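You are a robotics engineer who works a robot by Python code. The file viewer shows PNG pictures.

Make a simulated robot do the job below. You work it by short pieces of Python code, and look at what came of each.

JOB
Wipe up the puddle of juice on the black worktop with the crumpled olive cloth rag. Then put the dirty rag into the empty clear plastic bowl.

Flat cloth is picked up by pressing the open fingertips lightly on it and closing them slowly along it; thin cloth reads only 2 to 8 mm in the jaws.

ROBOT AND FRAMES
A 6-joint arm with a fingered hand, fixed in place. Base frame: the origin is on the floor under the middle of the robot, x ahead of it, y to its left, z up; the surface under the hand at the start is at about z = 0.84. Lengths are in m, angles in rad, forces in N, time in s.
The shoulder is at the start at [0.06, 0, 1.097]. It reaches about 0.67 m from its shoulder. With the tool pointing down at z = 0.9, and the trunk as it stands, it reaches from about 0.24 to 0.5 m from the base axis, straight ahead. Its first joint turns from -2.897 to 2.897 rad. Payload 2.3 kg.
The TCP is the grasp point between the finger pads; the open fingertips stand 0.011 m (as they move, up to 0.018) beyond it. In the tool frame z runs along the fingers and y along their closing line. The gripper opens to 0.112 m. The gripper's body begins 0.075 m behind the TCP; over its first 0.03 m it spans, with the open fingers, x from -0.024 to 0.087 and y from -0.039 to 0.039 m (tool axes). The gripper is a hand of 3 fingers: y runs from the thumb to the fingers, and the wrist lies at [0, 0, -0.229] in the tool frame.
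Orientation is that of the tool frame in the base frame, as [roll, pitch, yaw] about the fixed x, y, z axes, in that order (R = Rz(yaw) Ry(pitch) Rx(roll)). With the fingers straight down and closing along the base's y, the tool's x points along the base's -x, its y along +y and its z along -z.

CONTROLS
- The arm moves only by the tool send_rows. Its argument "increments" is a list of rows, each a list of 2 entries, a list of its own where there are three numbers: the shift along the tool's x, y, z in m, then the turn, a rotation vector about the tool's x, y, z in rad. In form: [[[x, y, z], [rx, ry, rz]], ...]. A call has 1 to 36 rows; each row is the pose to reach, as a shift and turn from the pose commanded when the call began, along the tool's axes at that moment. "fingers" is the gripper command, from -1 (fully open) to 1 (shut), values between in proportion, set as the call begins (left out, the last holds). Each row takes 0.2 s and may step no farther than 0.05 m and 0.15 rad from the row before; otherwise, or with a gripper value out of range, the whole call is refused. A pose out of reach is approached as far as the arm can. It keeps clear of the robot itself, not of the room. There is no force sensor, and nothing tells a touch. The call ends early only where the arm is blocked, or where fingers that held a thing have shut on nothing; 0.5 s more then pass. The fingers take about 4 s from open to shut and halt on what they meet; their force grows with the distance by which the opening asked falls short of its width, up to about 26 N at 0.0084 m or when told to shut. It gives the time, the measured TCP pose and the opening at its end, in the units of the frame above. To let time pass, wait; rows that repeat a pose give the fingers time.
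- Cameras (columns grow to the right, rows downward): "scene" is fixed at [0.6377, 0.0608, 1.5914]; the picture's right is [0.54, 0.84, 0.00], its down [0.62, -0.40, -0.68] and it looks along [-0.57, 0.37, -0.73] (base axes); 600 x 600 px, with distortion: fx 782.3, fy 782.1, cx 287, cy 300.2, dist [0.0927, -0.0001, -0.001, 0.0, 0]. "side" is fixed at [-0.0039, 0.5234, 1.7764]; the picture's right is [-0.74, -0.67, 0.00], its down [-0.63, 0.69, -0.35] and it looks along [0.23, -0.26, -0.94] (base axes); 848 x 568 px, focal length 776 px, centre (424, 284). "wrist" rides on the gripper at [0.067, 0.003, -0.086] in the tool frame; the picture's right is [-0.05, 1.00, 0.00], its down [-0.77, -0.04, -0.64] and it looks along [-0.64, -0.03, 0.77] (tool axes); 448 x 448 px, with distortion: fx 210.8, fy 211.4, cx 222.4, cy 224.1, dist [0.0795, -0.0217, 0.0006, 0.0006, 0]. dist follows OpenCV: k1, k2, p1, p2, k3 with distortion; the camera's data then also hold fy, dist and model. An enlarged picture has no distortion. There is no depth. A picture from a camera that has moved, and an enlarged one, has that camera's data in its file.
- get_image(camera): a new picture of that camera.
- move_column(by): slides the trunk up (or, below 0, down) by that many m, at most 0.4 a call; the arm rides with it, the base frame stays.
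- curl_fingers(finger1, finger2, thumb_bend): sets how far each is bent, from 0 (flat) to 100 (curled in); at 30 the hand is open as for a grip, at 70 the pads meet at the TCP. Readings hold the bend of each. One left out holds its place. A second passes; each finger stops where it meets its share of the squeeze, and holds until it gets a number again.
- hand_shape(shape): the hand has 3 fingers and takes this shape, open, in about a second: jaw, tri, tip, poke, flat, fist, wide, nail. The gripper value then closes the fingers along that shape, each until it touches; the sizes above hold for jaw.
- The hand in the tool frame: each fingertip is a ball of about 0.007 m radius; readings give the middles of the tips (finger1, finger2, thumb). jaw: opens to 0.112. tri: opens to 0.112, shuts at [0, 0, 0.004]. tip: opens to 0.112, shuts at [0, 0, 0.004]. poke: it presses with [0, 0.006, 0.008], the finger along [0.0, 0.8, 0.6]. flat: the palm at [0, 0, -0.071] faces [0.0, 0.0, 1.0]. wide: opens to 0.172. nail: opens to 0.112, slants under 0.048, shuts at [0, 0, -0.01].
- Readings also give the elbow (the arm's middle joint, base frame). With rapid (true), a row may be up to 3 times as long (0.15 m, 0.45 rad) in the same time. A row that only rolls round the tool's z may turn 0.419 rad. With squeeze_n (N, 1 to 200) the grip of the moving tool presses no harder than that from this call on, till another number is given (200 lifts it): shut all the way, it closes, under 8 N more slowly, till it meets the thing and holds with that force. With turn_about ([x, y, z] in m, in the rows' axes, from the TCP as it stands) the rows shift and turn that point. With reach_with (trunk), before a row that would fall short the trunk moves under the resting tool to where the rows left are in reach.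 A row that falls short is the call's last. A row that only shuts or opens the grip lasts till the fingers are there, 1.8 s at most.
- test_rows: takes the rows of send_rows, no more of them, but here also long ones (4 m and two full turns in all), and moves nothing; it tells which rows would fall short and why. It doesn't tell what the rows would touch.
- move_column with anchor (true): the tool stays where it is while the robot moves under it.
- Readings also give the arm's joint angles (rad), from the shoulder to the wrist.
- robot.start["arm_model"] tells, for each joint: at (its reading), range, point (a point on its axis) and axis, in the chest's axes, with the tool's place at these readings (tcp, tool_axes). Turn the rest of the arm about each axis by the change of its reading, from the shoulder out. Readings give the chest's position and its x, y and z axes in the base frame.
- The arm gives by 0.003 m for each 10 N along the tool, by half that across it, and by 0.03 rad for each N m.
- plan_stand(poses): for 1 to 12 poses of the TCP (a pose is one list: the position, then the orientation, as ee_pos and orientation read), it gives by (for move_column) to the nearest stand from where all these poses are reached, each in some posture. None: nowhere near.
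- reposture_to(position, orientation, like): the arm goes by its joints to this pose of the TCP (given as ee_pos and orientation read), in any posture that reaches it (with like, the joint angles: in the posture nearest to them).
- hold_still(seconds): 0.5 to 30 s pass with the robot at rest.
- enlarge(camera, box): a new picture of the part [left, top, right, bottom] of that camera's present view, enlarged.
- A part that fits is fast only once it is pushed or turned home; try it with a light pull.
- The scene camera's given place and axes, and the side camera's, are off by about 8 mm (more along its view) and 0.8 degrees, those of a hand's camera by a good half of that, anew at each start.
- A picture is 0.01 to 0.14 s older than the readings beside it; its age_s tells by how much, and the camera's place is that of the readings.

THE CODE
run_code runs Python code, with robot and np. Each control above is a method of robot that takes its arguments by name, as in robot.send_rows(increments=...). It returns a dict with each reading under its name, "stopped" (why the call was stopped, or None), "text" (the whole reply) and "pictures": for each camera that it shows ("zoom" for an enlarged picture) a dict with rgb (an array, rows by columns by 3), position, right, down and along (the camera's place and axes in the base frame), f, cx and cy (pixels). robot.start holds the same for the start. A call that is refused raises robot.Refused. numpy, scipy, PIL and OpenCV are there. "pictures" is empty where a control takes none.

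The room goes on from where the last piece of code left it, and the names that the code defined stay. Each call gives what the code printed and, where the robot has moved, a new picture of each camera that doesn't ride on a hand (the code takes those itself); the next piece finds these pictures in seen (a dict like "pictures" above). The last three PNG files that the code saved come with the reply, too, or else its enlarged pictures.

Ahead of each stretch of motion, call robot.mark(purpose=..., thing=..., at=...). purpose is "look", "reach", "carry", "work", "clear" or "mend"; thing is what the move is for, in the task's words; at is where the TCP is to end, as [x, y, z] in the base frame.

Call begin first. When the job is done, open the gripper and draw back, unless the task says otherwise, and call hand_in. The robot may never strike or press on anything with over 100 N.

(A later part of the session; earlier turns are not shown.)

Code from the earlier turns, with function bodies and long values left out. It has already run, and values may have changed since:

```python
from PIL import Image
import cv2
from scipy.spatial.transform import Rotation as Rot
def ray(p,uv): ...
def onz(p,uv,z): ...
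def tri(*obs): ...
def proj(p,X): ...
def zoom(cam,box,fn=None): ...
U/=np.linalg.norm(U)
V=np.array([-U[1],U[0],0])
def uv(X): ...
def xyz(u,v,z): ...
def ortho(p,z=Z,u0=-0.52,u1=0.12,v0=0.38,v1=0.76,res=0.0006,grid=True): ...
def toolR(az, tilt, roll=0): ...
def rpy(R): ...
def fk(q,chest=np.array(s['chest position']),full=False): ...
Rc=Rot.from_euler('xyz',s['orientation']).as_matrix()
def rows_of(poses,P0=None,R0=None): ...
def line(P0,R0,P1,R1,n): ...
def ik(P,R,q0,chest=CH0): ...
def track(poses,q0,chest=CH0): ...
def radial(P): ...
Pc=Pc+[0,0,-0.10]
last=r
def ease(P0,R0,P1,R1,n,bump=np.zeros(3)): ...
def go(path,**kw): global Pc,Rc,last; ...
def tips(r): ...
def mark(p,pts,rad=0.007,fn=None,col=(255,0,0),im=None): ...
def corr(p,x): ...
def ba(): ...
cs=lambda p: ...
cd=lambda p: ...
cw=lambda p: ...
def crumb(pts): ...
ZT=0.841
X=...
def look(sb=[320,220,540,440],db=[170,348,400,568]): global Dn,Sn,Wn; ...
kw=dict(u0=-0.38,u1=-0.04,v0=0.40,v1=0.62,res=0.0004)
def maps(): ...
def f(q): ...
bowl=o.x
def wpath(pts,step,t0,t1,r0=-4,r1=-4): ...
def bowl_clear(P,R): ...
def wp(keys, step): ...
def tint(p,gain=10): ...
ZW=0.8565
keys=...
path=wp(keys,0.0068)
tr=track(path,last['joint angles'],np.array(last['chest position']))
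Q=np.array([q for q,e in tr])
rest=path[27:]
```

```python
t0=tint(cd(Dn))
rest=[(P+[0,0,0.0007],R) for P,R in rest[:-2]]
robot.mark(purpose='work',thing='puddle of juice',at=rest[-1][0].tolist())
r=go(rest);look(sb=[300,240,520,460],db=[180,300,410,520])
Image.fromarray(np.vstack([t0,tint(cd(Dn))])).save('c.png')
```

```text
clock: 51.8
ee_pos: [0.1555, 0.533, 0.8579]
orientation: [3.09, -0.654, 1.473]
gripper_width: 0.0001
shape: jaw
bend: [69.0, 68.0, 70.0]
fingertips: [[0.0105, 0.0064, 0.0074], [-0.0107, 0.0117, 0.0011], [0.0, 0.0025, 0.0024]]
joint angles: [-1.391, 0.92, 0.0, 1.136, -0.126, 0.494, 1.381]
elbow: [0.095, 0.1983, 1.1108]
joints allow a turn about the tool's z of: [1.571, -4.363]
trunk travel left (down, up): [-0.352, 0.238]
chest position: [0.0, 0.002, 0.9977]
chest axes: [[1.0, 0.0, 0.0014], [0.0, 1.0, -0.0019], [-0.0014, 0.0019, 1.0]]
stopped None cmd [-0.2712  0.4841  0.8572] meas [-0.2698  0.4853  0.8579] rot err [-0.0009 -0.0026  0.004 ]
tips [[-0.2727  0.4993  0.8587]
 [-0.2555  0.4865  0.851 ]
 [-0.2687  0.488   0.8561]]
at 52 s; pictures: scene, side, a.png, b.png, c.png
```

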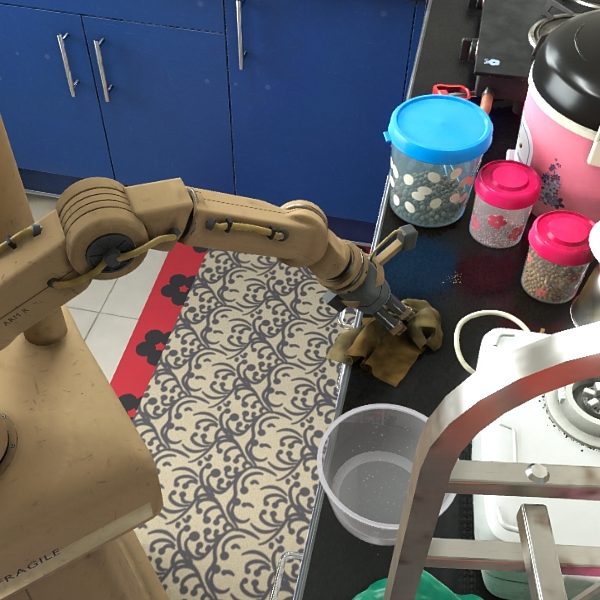

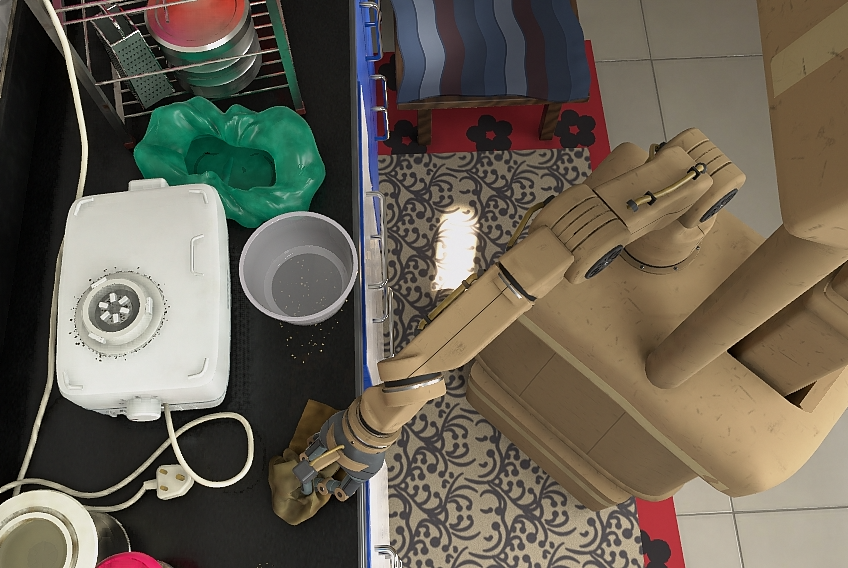

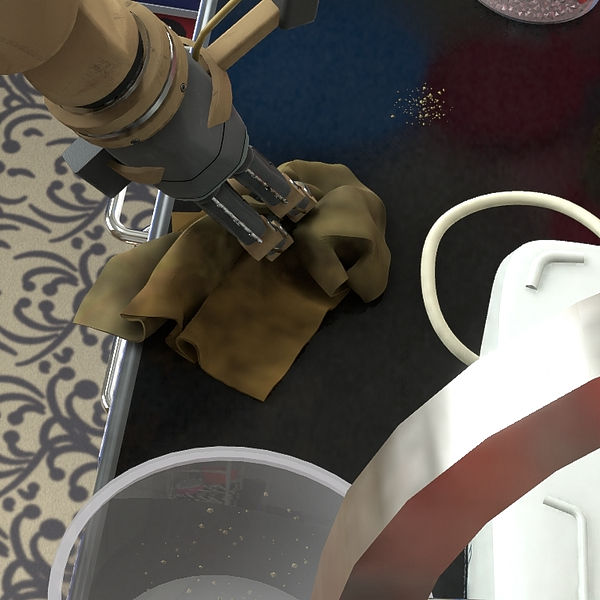

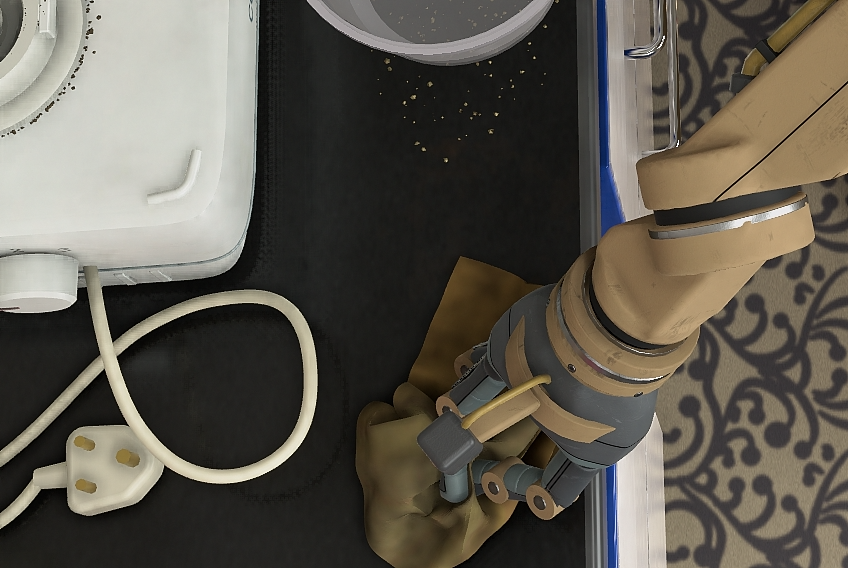

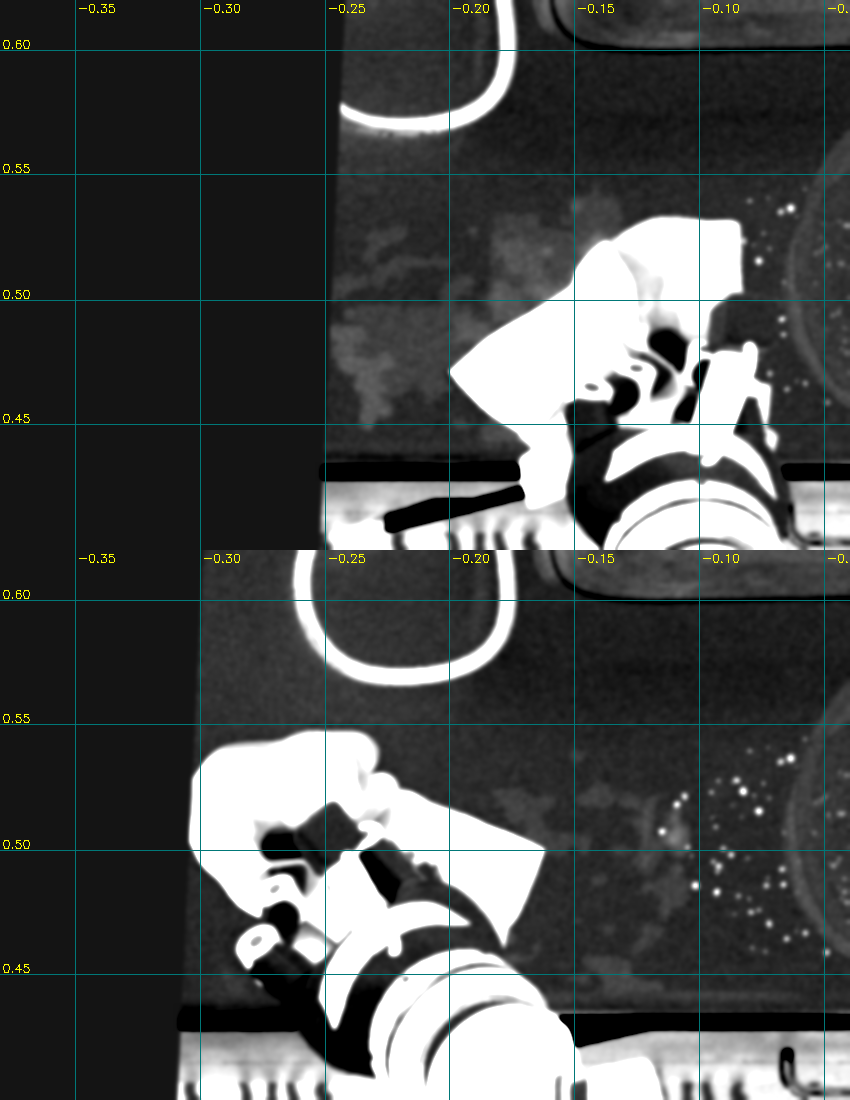

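```python
print(np.degrees(np.arccos(-Rc[2,2])))
ZW=0.8572
p1=wp([(-0.2712,0.4841,ZW,37.7,0),(-0.23,0.483,ZW,35,-3),(-0.19,0.485,ZW,34,-10),(-0.152,0.487,ZW,34,-18)],0.0075)
p2=wp([(-0.152,0.487,ZW,34,-18),(-0.156,0.488,0.89,35,-16),(-0.16,0.49,0.96,38,-9),(-0.15,0.493,1.05,41,-3)],0.014)
print(len(p1),len(p2),min(bowl_clear(P+0.003*U,R) for P,R in p1+p2))
t=robot.test_rows(increments=rows_of(p1+p2))['text'];print(t);assert t.startswith('every')
robot.mark(purpose='work',thing='puddle of juice',at=p1[-1][0].tolist())
r=go(p1);assert r['stopped'] is None
robot.mark(purpose='carry',thing='dirty rag',at=[bowl[0],bowl[1],0.90])
r=go(p2);look(sb=[270,230,530,490],db=[180,290,420,530])
```

```text
37.71827307593426
16 14 0.021612842648663394
every row is in reach
fingertips at the last pose, as now bent (base frame): [[0.257, 0.462, 1.052], [0.256, 0.442, 1.044], [0.25, 0.453, 1.049]]
clock: 55.5
ee_pos: [0.2402, 0.4487, 0.8586]
orientation: [3.092, -0.591, 0.961]
gripper_width: 0.0001
shape: jaw
bend: [69.0, 68.0, 70.0]
fingertips: [[0.0105, 0.0064, 0.0074], [-0.0107, 0.0117, 0.0011], [0.0, 0.0025, 0.0024]]
joint angles: [-1.292, 0.735, 0.0, 1.459, -0.674, 0.524, 2.215]
elbow: [0.1075, 0.1697, 1.1496]
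joints allow a turn about the tool's z of: [0.698, -5.236]
trunk travel left (down, up): [-0.352, 0.238]
chest position: [0.0, 0.0019, 0.9977]
chest axes: [[1.0, 0.0, 0.0014], [0.0, 1.0, -0.0018], [-0.0014, 0.0018, 1.0]]
stopped None cmd [-0.152   0.487   0.8572] meas [-0.1503  0.4862  0.8586] rot err [-0.002  -0.0007 -0.001 ]
tips [[-0.1459  0.4999  0.8586]
 [-0.1372  0.4799  0.8522]
 [-0.148   0.488   0.8567]]
clock: 58.7
ee_pos: [0.2464, 0.4535, 1.052]
orientation: [3.075, -0.713, 1.223]
gripper_width: 0.0001
shape: jaw
bend: [70.0, 68.0, 70.0]
fingertips: [[0.0105, 0.0064, 0.0074], [-0.0107, 0.0117, 0.0011], [0.0, 0.0025, 0.0024]]
joint angles: [-1.203, 0.463, 0.0, 1.086, -0.344, 1.031, 1.323]
elbow: [0.106, 0.1199, 1.1913]
joints allow a turn about the tool's z of: [1.571, -4.189]
trunk travel left (down, up): [-0.352, 0.238]
chest position: [0.0001, 0.0017, 0.9977]
chest axes: [[1.0, 0.0, 0.0013], [0.0, 1.0, -0.0016], [-0.0013, 0.0016, 1.0]]
stopped None cmd [-0.15   0.493  1.05 ] meas [-0.1494  0.494   1.052 ] rot err [-0.0049 -0.0004 -0.0013]
tips [[-0.1485  0.5083  1.0536]
 [-0.1354  0.492   1.0448]
 [-0.1476  0.4965  1.0503]]
at 60 s; pictures: scene, side, a.png, b.png, c.png
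```

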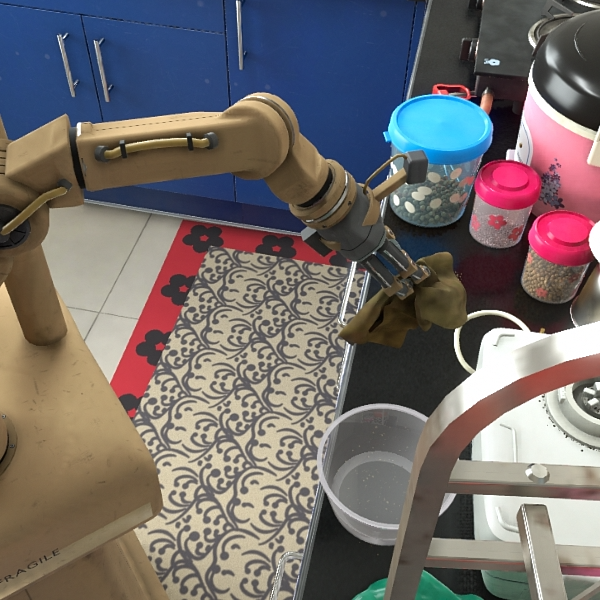

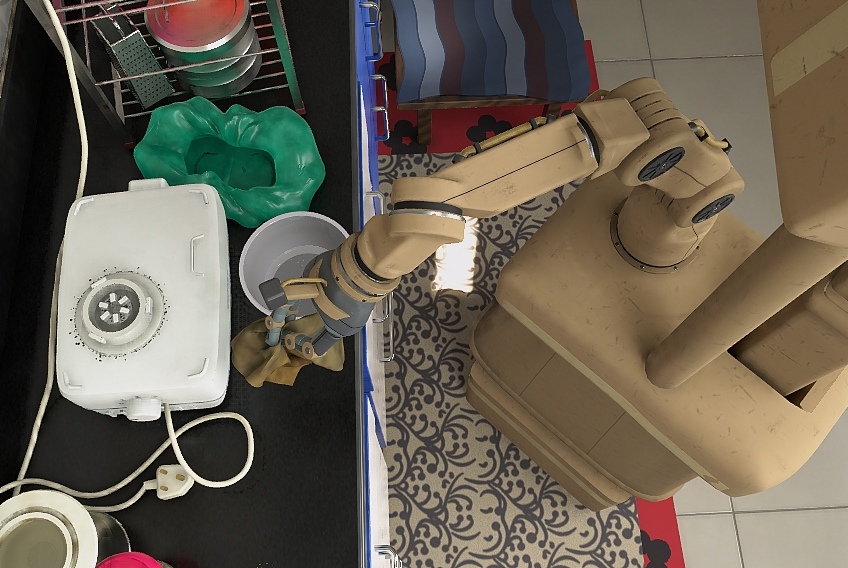

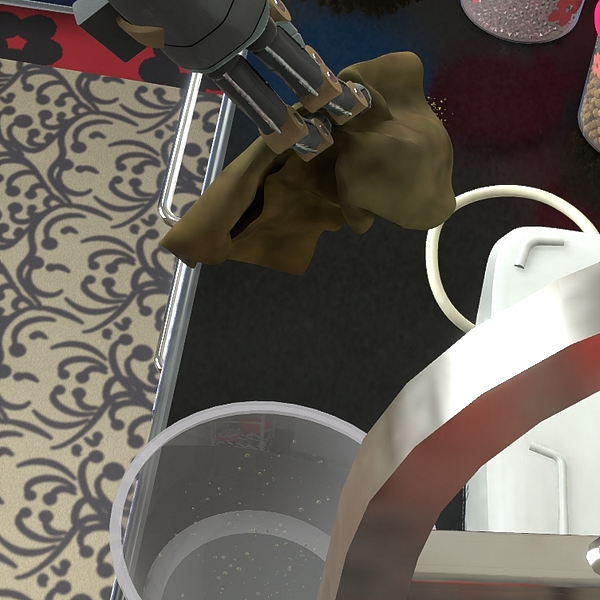

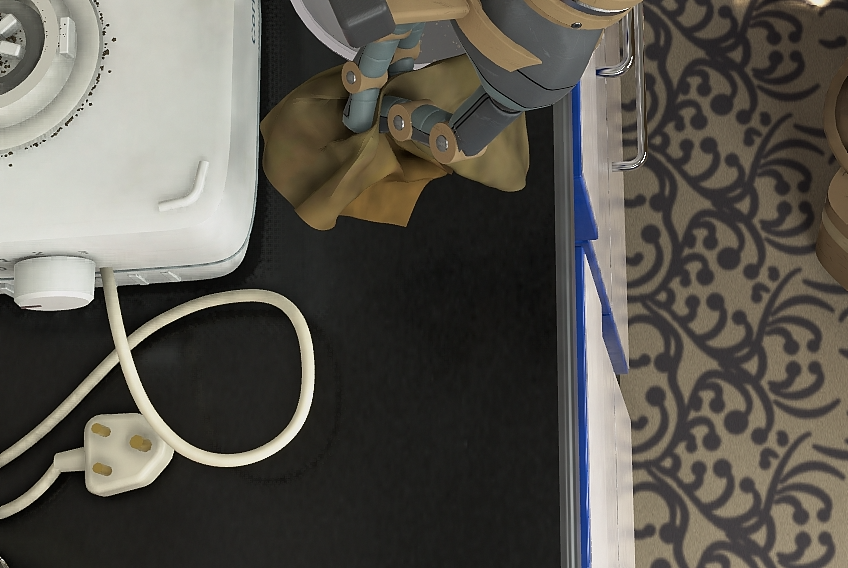

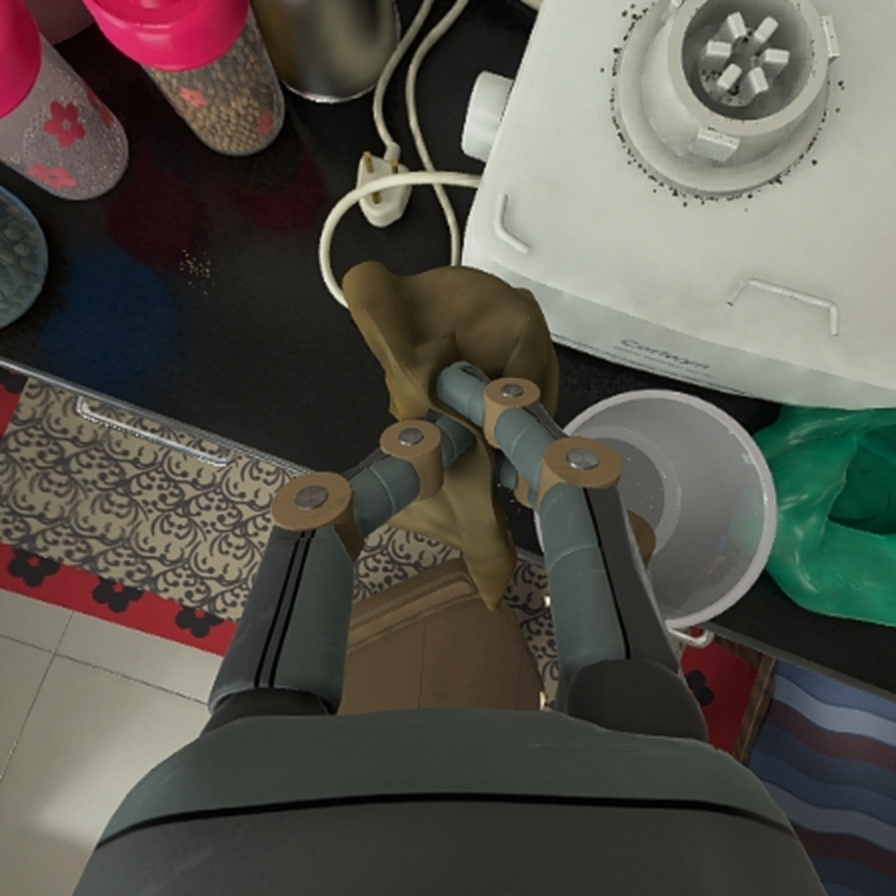

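```python
Image.fromarray(np.vstack([tint(cs(Sn)),tint(cd(Dn))])).save('c.png')
Sa=zoom('scene',[325,225,485,385],'a.png');Da=zoom('side',[215,295,365,395],'b.png')
# visual hull from outlines
outS=[(160,244),(205,190),(262,135),(340,70),(412,52),(424,92),(452,140),(455,210),(420,229),(360,234),(325,232),(303,275),(230,262),(190,268)]
outD=[(261,125),(295,92),(345,65),(465,55),(525,110),(527,185),(510,191),(450,175),(425,183),(407,227),(345,217),(325,230),(300,222),(265,180)]
outW=[(343,275),(370,260),(400,275),(460,266),(532,292),(558,360),(552,430),(515,540),(500,607),(487,607),(460,548),(390,522),(390,400),(360,335)]
from matplotlib.path import Path
g=np.mgrid[-0.25:-0.05:0.004,0.38:0.6:0.004,0.92:1.08:0.004].reshape(3,-1).T
X=g[:,:1]*U+g[:,1:2]*V+g[:,2:]*np.array([0,0,1])
m=Path(outS).contains_points(proj(cs(Sn),X))&Path(outD).contains_points(proj(cd(Dn),X))&Path(np.array(outW)/2).contains_points(proj(cw(Wn),X))
H=g[m]
for z in np.arange(0.94,1.08,0.012):
    h=H[(H[:,2]>=z)&(H[:,2]<z+0.012)]
    if len(h): print(round(z,3),h.min(0)[:2],h.max(0)[:2],len(h))
print(cv2.minEnclosingCircle((H[:,:2]*1000).astype(np.float32)))
```

```text
Traceback (most recent call last):
  File "code31", line 8, in <module>
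    from matplotlib.path import Path
ModuleNotFoundError: No module named 'matplotlib'
at 60 s; pictures: c.png, a.png, b.png
```

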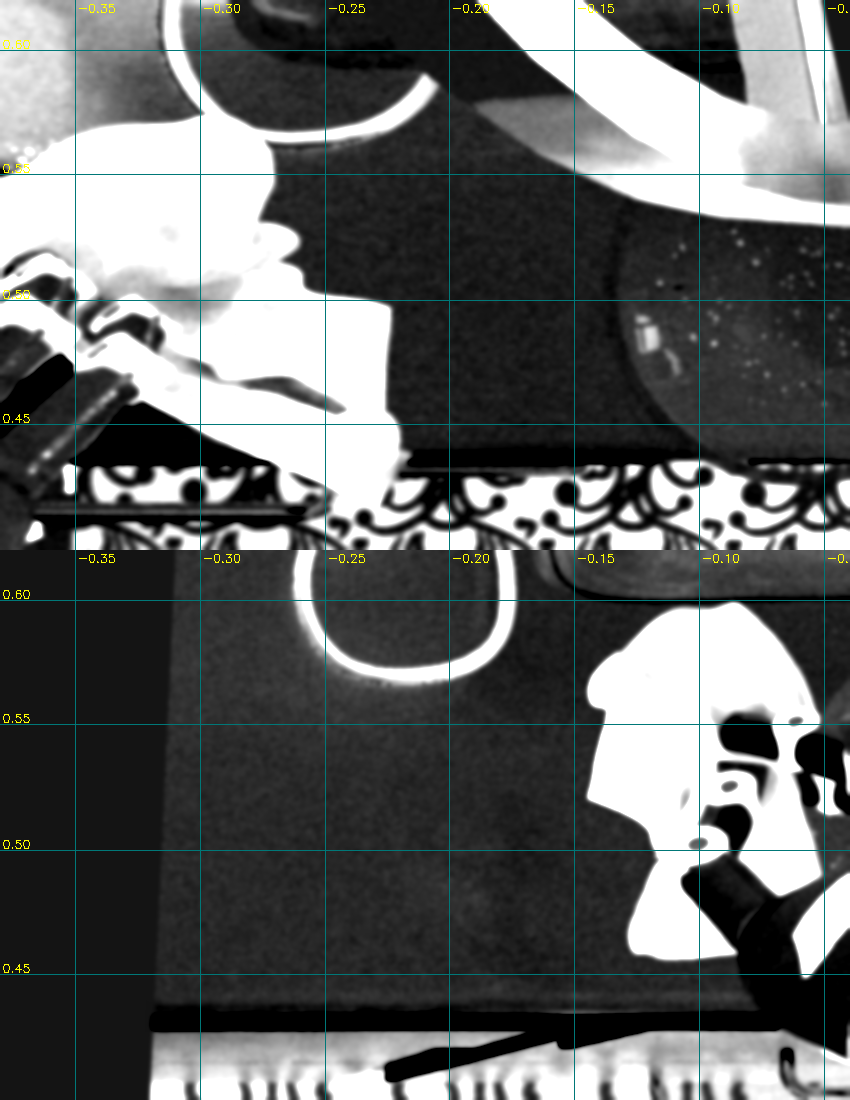

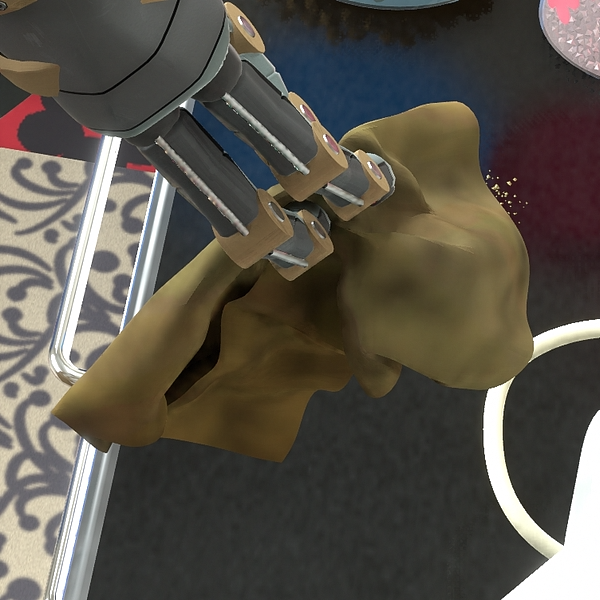

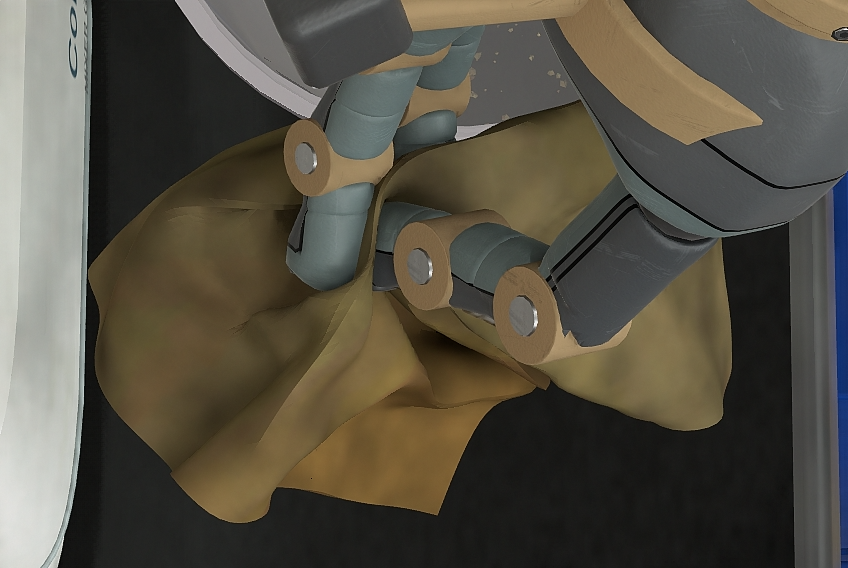

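```python
def inside(poly,pts):
    M=np.zeros((1000,1000),np.uint8);cv2.fillPoly(M,[np.array(poly).round().astype(np.int32)],1)
    a=np.clip(np.nan_to_num(pts).round(),0,999).astype(int);return M[a[:,1],a[:,0]]>0
g=np.mgrid[-0.23:-0.07:0.004,0.38:0.6:0.004,0.92:1.08:0.004].reshape(3,-1).T
X=g[:,:1]*U+g[:,1:2]*V+g[:,2:]*np.array([0,0,1])
m=inside(outS,proj(cs(Sn),X))&inside(outD,proj(cd(Dn),X))&inside(np.array(outW)/2,proj(cw(Wn),X))
H=g[m];HX=X[m]
for z in np.arange(0.92,1.08,0.012):
    h=H[(H[:,2]>=z)&(H[:,2]<z+0.012)]
    if len(h): print(round(z,3),h.min(0)[:2],h.max(0)[:2],len(h))
print(cv2.minEnclosingCircle((H[:,:2]*1000).astype(np.float32)))
Pm=np.array(last['ee_pos']);Rm=Rot.from_euler('xyz',last['orientation']).as_matrix()
HT=(HX-Pm)@Rm
for t in (41,32,25):
    B=np.r_[bowl[:2],1.0];R=toolR(radial(B),np.radians(t),np.radians(-4));h=uv(HT@R.T)
    print(t,h.min(0),h.max(0),cv2.minEnclosingCircle((h[:,:2]*1000).astype(np.float32)))
```

```text
0.92 [-0.15   0.456] [-0.15  0.46] 2
0.932 [-0.158  0.448] [-0.138  0.5  ] 60
0.944 [-0.17   0.448] [-0.126  0.544] 236
0.956 [-0.174  0.448] [-0.118  0.552] 472
0.968 [-0.174  0.452] [-0.11   0.556] 970
0.98 [-0.178  0.452] [-0.106  0.556] 929
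0.992 [-0.182  0.456] [-0.106  0.556] 674
1.004 [-0.186  0.456] [-0.11   0.556] 1021
1.016 [-0.186  0.46 ] [-0.114  0.552] 907
1.028 [-0.19   0.464] [-0.118  0.548] 730
1.04 [-0.19   0.468] [-0.122  0.544] 541
1.052 [-0.182  0.476] [-0.126  0.536] 324
1.064 [-0.166  0.488] [-0.13   0.532] 151
1.076 [-0.154  0.5  ] [-0.134  0.528] 27
((-140.0, 502.0), 56.92109680175781)
41 [-0.033  -0.051  -0.1239] [0.0424 0.0623 0.028 ] ((10.569056510925293, 5.640047073364258), 56.923095703125)
32 [-0.0327 -0.0653 -0.1174] [0.0437 0.0541 0.0267] ((6.392658233642578, -6.135408401489258), 60.23418045043945)
25 [-0.0324 -0.076  -0.1135] [0.0446 0.0483 0.0253] ((2.598323106765747, -14.53484058380127), 62.90386962890625)
at 60 s; pictures: none, as the robot has not moved
```

```python
bu,bv,_=uv(bowl[:3])
path=wp([(-0.15,0.493,1.05,41,-3),(-0.09,0.496,1.056,41,-1),(bu-0.022,bv-0.005,1.05,41,0),(bu-0.010,bv-0.004,1.03,41,0),(bu-0.009,bv-0.004,0.975,40,0)],0.014)
t=robot.test_rows(increments=rows_of(path))['text'];print(len(path),t);assert t.startswith('every')
robot.mark(purpose='carry',thing='dirty rag',at=[bowl[0],bowl[1],0.885])
r=go(path);look(sb=[290,320,520,550],db=[200,170,400,350])
```

```text
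14 every row is in reach
fingertips at the last pose, as now bent (base frame): [[0.352, 0.376, 0.977], [0.347, 0.356, 0.969], [0.344, 0.368, 0.974]]
clock: 63.1
ee_pos: [0.34, 0.3681, 0.9739]
orientation: [3.08, -0.698, 1.014]
gripper_width: 0.0001
shape: jaw
bend: [69.0, 68.0, 70.0]
fingertips: [[0.0105, 0.0064, 0.0074], [-0.0107, 0.0117, 0.0011], [0.0, 0.0025, 0.0024]]
joint angles: [-0.916, 0.351, 0.0, 1.613, -0.134, 0.55, 1.353]
elbow: [0.1238, 0.0859, 1.2002]
joints allow a turn about the tool's z of: [1.571, -4.363]
trunk travel left (down, up): [-0.352, 0.238]
chest position: [0.0003, 0.0015, 0.9977]
chest axes: [[1.0, 0.0, 0.0011], [0.0, 1.0, -0.0014], [-0.0011, 0.0014, 1.0]]
stopped None cmd [-0.0242  0.5     0.975 ] meas [-0.0228  0.5006  0.9739] rot err [-0.0024  0.002  -0.0007]
tips [[-0.0191  0.5144  0.9753]
 [-0.0095  0.4956  0.9667]
 [-0.0206  0.5026  0.9722]]
at 64 s; pictures: scene, side, a.png, b.png, c.png
```

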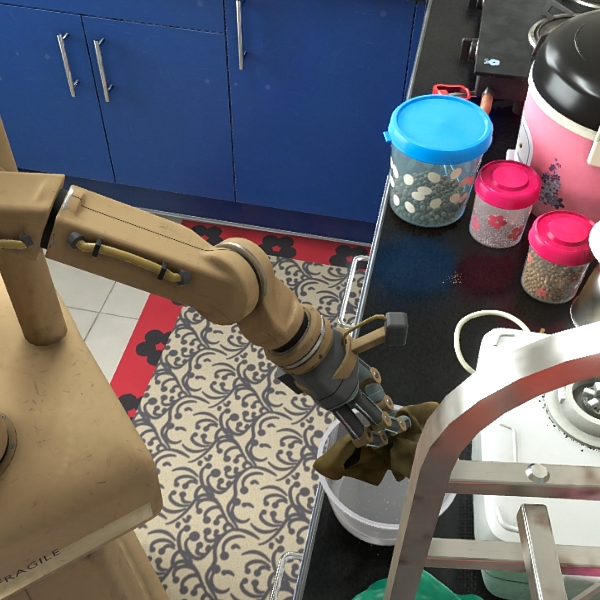

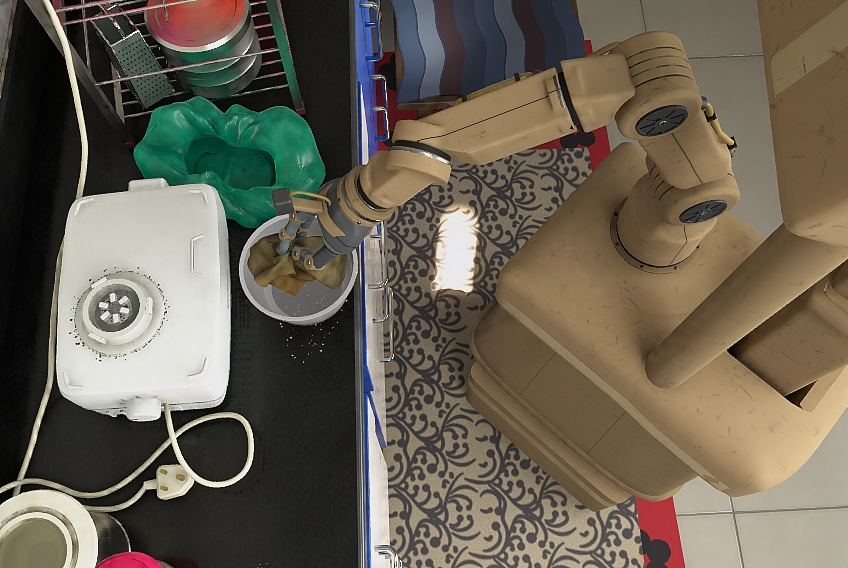

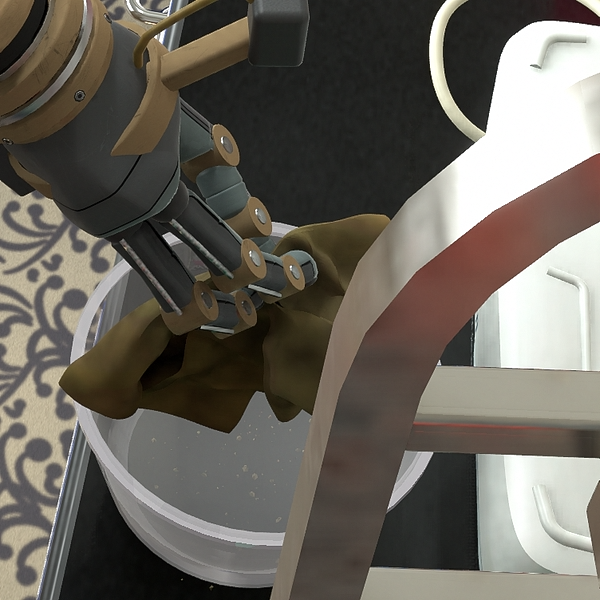

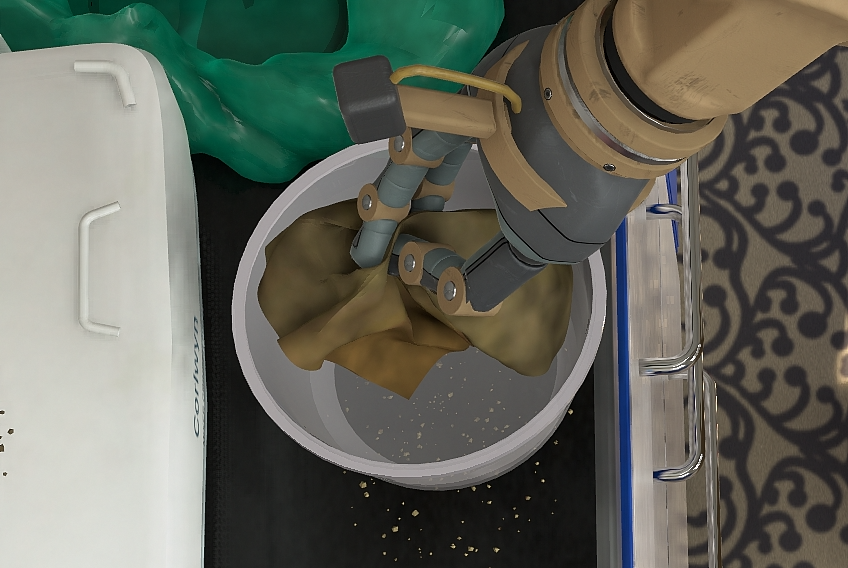

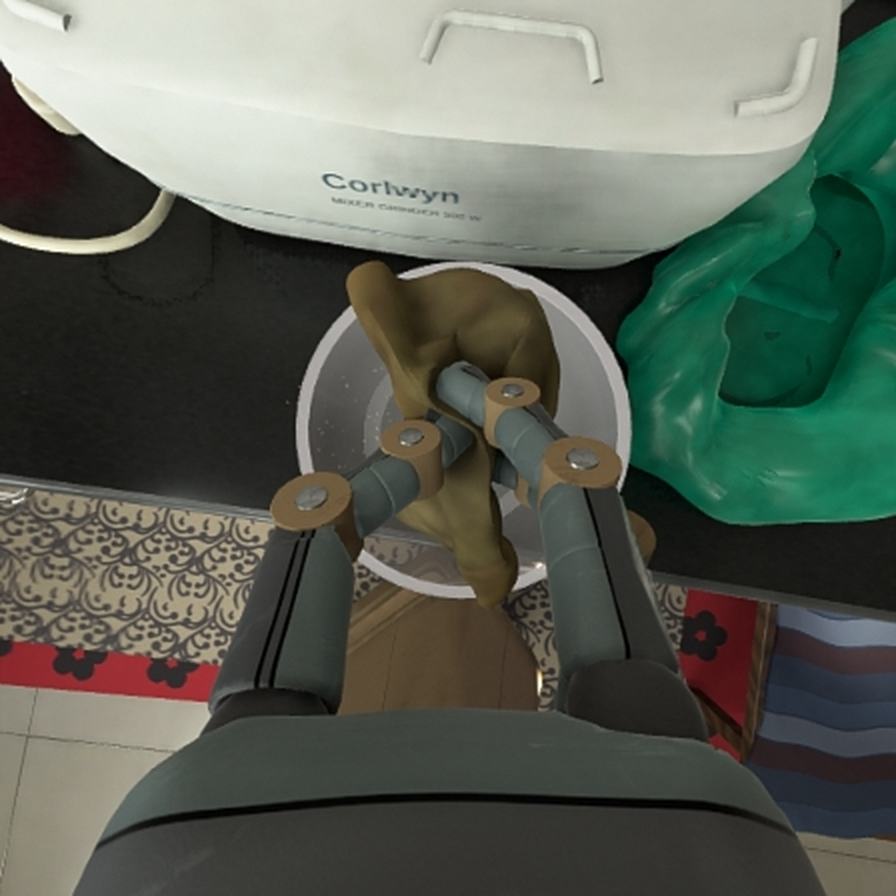

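```python
a=tri((cs(Sn),(58,383)),(cw(Wn),(246,303)));print(uv(a[0]),a[1],np.linalg.norm(a[0][:2]-bowl[:2]))
path=wp([(bu-0.009,bv-0.004,0.975,40,0),(bu-0.007,bv+0.001,0.94,37,0),(bu-0.005,bv+0.004,0.91,28,0),(bu-0.003,bv+0.004,0.885,21,0)],0.009)
print([round(bowl_clear(P,R),3) for P,R in path])
t=robot.test_rows(increments=rows_of(path))['text'];print(len(path),t);assert t.startswith('every') and np.linalg.norm(a[0][:2]-bowl[:2])<0.064
robot.mark(purpose='carry',thing='dirty rag',at=path[-1][0].tolist())
r=go(path);look(sb=[290,340,520,570],db=[200,170,400,350])
```

```text
[0.009  0.4332 0.9156] [0.0022, 0.0022] 0.07485619065890499
[np.float64(0.065), np.float64(0.059), np.float64(0.053), np.float64(0.047), np.float64(0.041), np.float64(0.036), np.float64(0.032), np.float64(0.027), np.float64(0.024), np.float64(0.022), np.float64(0.02)]
11 every row is in reach
fingertips at the last pose, as now bent (base frame): [[0.362, 0.377, 0.883], [0.355, 0.356, 0.881], [0.353, 0.369, 0.884]]
Traceback (most recent call last):
  File "code34", line 5, in <module>
    t=robot.test_rows(increments=rows_of(path))['text'];print(len(path),t);assert t.startswith('every') and np.linalg.norm(a[0][:2]-bowl[:2])<0.064
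                                                                                  ^^^^^^^^^^^^^^^^^^^^^^^^^^^^^^^^^^^^^^^^^^^^^^^^^^^^^^^^^^^^^^^^^
AssertionError
at 64 s; pictures: scene, side
```

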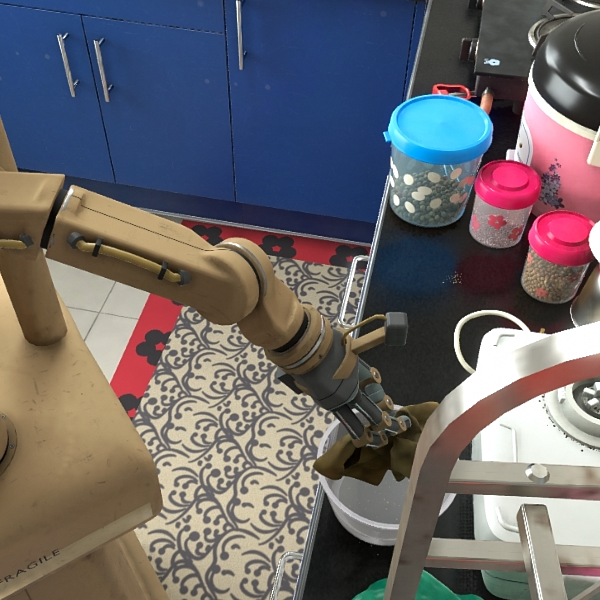

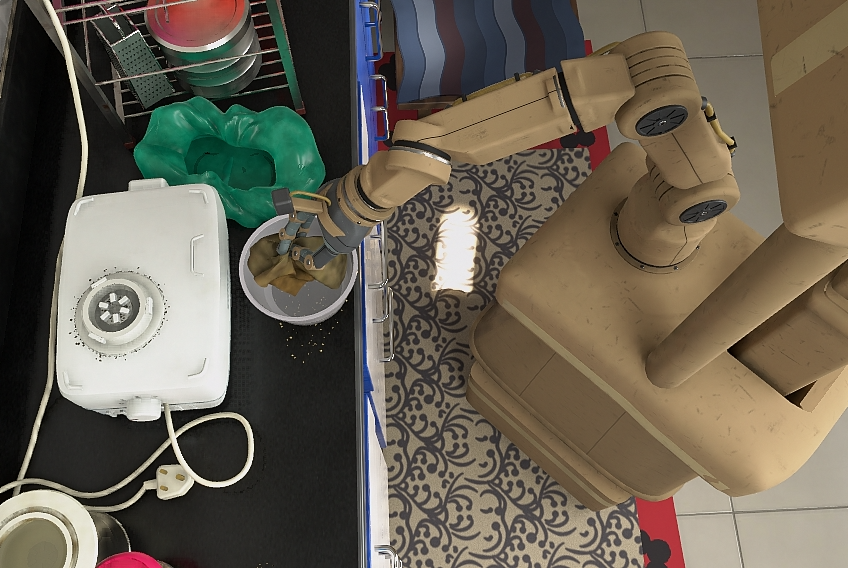

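```python
Pn=np.array(last['ee_pos']);Rn=Rot.from_euler('xyz',last['orientation']).as_matrix()
def moved(p,P0,R0,P1,R1):
    q=dict(p);D=R1@R0.T;q['position']=P1+D@(p['position']-P0)
    for k in('right','down','along'): q[k]=D@p[k]
    return q
Sam=moved(cs(Sa),Pm,Rm,Pn,Rn)
for o in ([(Sam,(52,410)),(cs(Sn),(58,383)),(cw(Wn),(246,303))],[(Sam,(52,410)),(cs(Sn),(58,383))],[(Sam,(160,432)),(cs(Sn),(137,408))],[(Sam,(283,461)),(cs(Sn),(230,432)),(cd(Dn),(410,400))]):
    a=tri(*o);print(uv(a[0]),a[1],np.linalg.norm(a[0][:2]-bowl[:2]))
zz1=zoom('wrist',[170,210,310,350],'a.png');zz2=zoom('scene',[295,420,395,520],'b.png');zz3=zoom('wrist',[140,110,320,290],'c.png')
```

```text
[0.009  0.4322 0.9134] [0.0013, 0.0023, 0.0026] 0.07580187893628816
[0.0028 0.4308 0.9058] [0.0008, 0.0008] 0.07535809614994764
[-0.002   0.4616  0.8911] [0.0008, 0.0008] 0.04439542521903137
[-0.0292  0.5061  0.8451] [0.003, 0.0084, 0.0114] 0.014115822726986896
at 64 s; pictures: a.png, b.png, c.png
```

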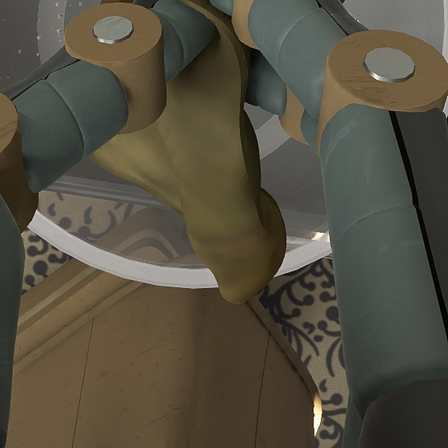

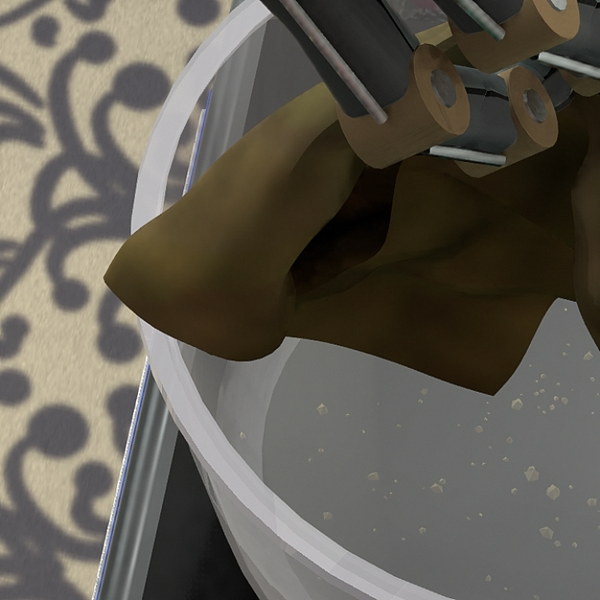

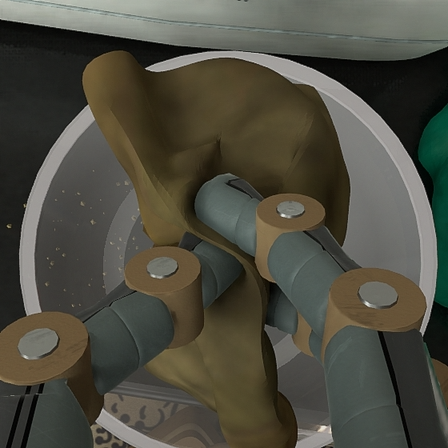

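```python
path=wp([(bu-0.009,bv-0.004,0.975,40,0),(bu-0.013,bv+0.010,0.972,41,0),(bu-0.012,bv+0.010,0.955,41,0),(bu-0.008,bv+0.003,0.932,38,0),(bu-0.005,bv+0.003,0.908,29,0),(bu-0.003,bv+0.004,0.885,22,0)],0.007)
print([round(bowl_clear(P,R),3) for P,R in path])
robot.mark(purpose='carry',thing='dirty rag',at=path[-1][0].tolist())
r=go(path);look(sb=[290,340,520,570],db=[200,170,400,350])
```

```text
[np.float64(0.075), np.float64(0.074), np.float64(0.069), np.float64(0.062), np.float64(0.055), np.float64(0.049), np.float64(0.043), np.float64(0.038), np.float64(0.034), np.float64(0.03), np.float64(0.027), np.float64(0.025), np.float64(0.022), np.float64(0.021), np.float64(0.02)]
clock: 67.8
ee_pos: [0.3498, 0.3705, 0.8851]
orientation: [3.113, -0.381, 0.978]
gripper_width: 0.0001
shape: jaw
bend: [69.0, 68.0, 70.0]
fingertips: [[0.0105, 0.0064, 0.0074], [-0.0107, 0.0117, 0.0011], [0.0, 0.0025, 0.0024]]
joint angles: [-0.901, 0.737, 0.0, 1.204, -0.25, 0.951, 1.246]
elbow: [0.1708, 0.1349, 1.1473]
joints allow a turn about the tool's z of: [1.745, -4.189]
trunk travel left (down, up): [-0.352, 0.238]
chest position: [0.0004, 0.0017, 0.9977]
chest axes: [[1.0, 0.0, 0.001], [0.0, 1.0, -0.0016], [-0.001, 0.0016, 1.0]]
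stopped None cmd [-0.0182  0.508   0.885 ] meas [-0.0176  0.5092  0.8851] rot err [-0.0019 -0.0021  0.0037]
tips [[-0.0136  0.5227  0.8823]
 [-0.0042  0.5021  0.8804]
 [-0.0153  0.5106  0.8829]]
at 68 s; pictures: scene, side, a.png, b.png, c.png
```

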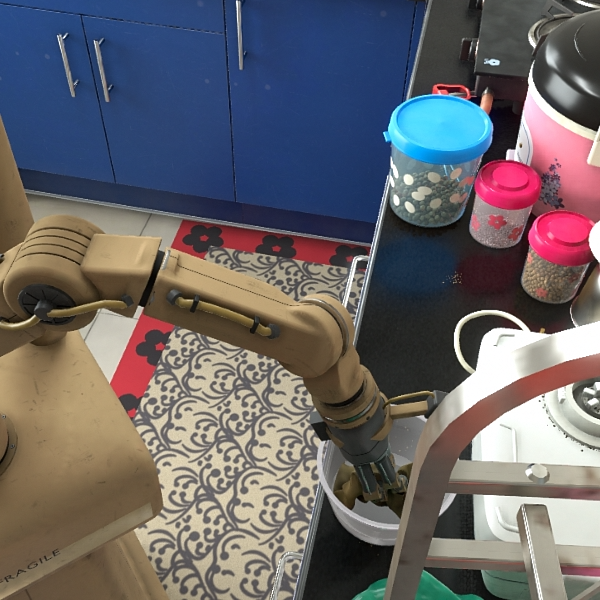

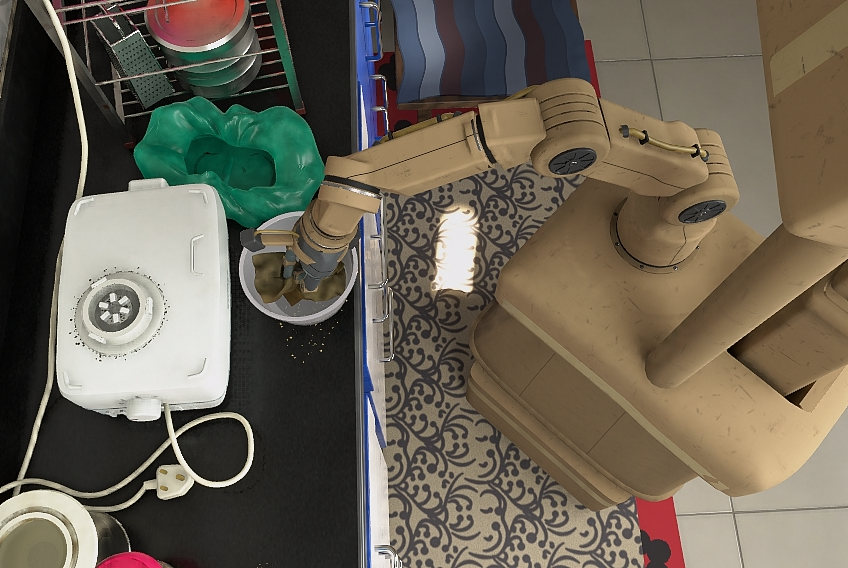

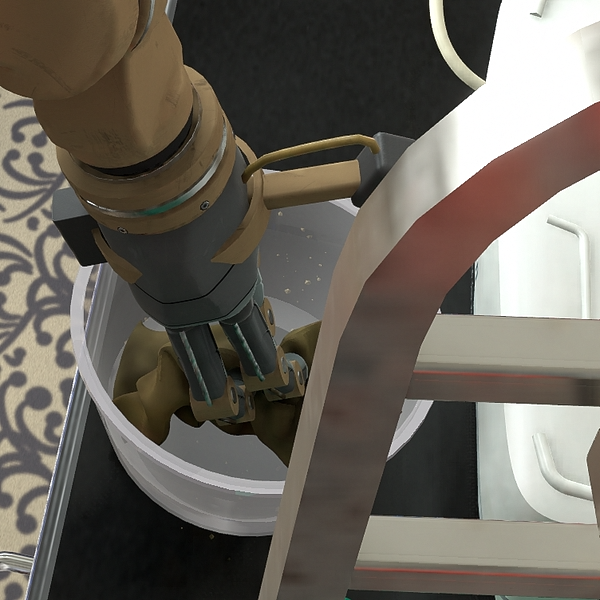

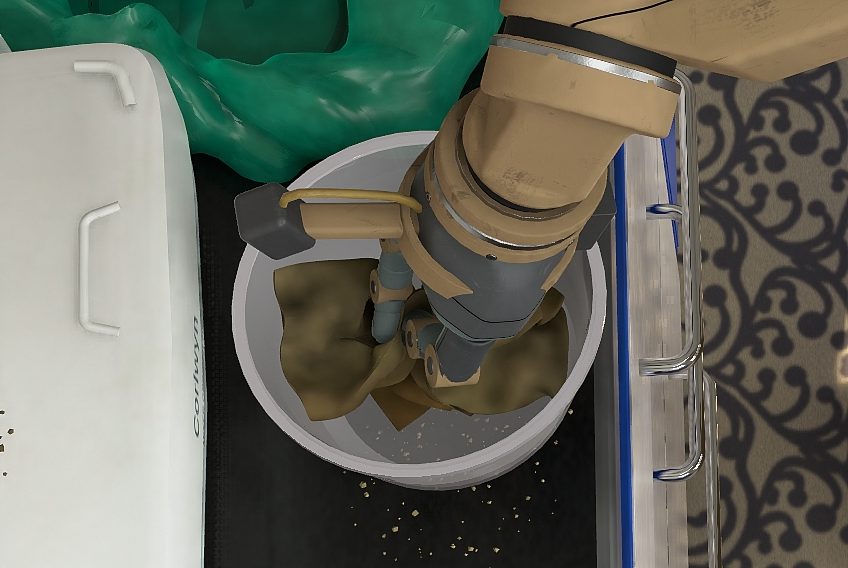

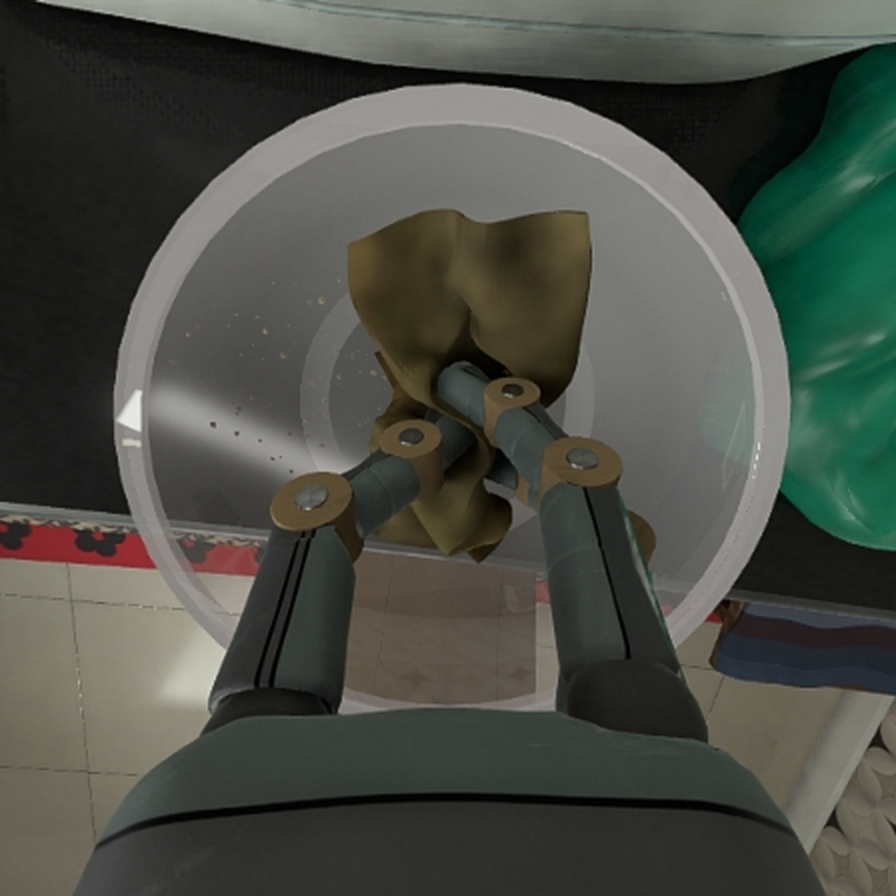

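```python
UP=xyz(bu-0.002,bv-0.008,0.965)
robot.mark(purpose='clear',thing='dirty rag',at=UP.tolist())
path=[(Pc,Rc)]*7+ease(Pc,Rc,UP,toolR(radial(UP),np.radians(25),np.radians(-4)),7)
r=go(path,fingers=0.12);look(sb=[290,340,520,570],db=[200,170,400,350])
```

```text
clock: 71.7
ee_pos: [0.3412, 0.3615, 0.9656]
orientation: [3.105, -0.436, 0.989]
gripper_width: 0.0496
shape: jaw
bend: [52.0, 52.0, 52.0]
fingertips: [[0.0094, 0.0324, 0.0039], [-0.0098, 0.0309, 0.0035], [-0.0002, -0.032, 0.0024]]
joint angles: [-0.904, 0.562, 0.0, 1.164, -0.311, 1.147, 1.182]
elbow: [0.1503, 0.1134, 1.1756]
joints allow a turn about the tool's z of: [1.745, -4.189]
trunk travel left (down, up): [-0.352, 0.238]
chest position: [0.0004, 0.0016, 0.9977]
chest axes: [[1.0, 0.0, 0.001], [0.0, 1.0, -0.0015], [-0.001, 0.0015, 1.0]]
stopped None cmd [-0.0172  0.496   0.965 ] meas [-0.0173  0.4968  0.9656] rot err [-0.0024  0.0009 -0.0036]
tips [[ 0.0125  0.513   0.9671]
 [ 0.0147  0.4955  0.9593]
 [-0.0488  0.4915  0.9623]]
at 72 s; pictures: scene, side, a.png, b.png, c.png
```

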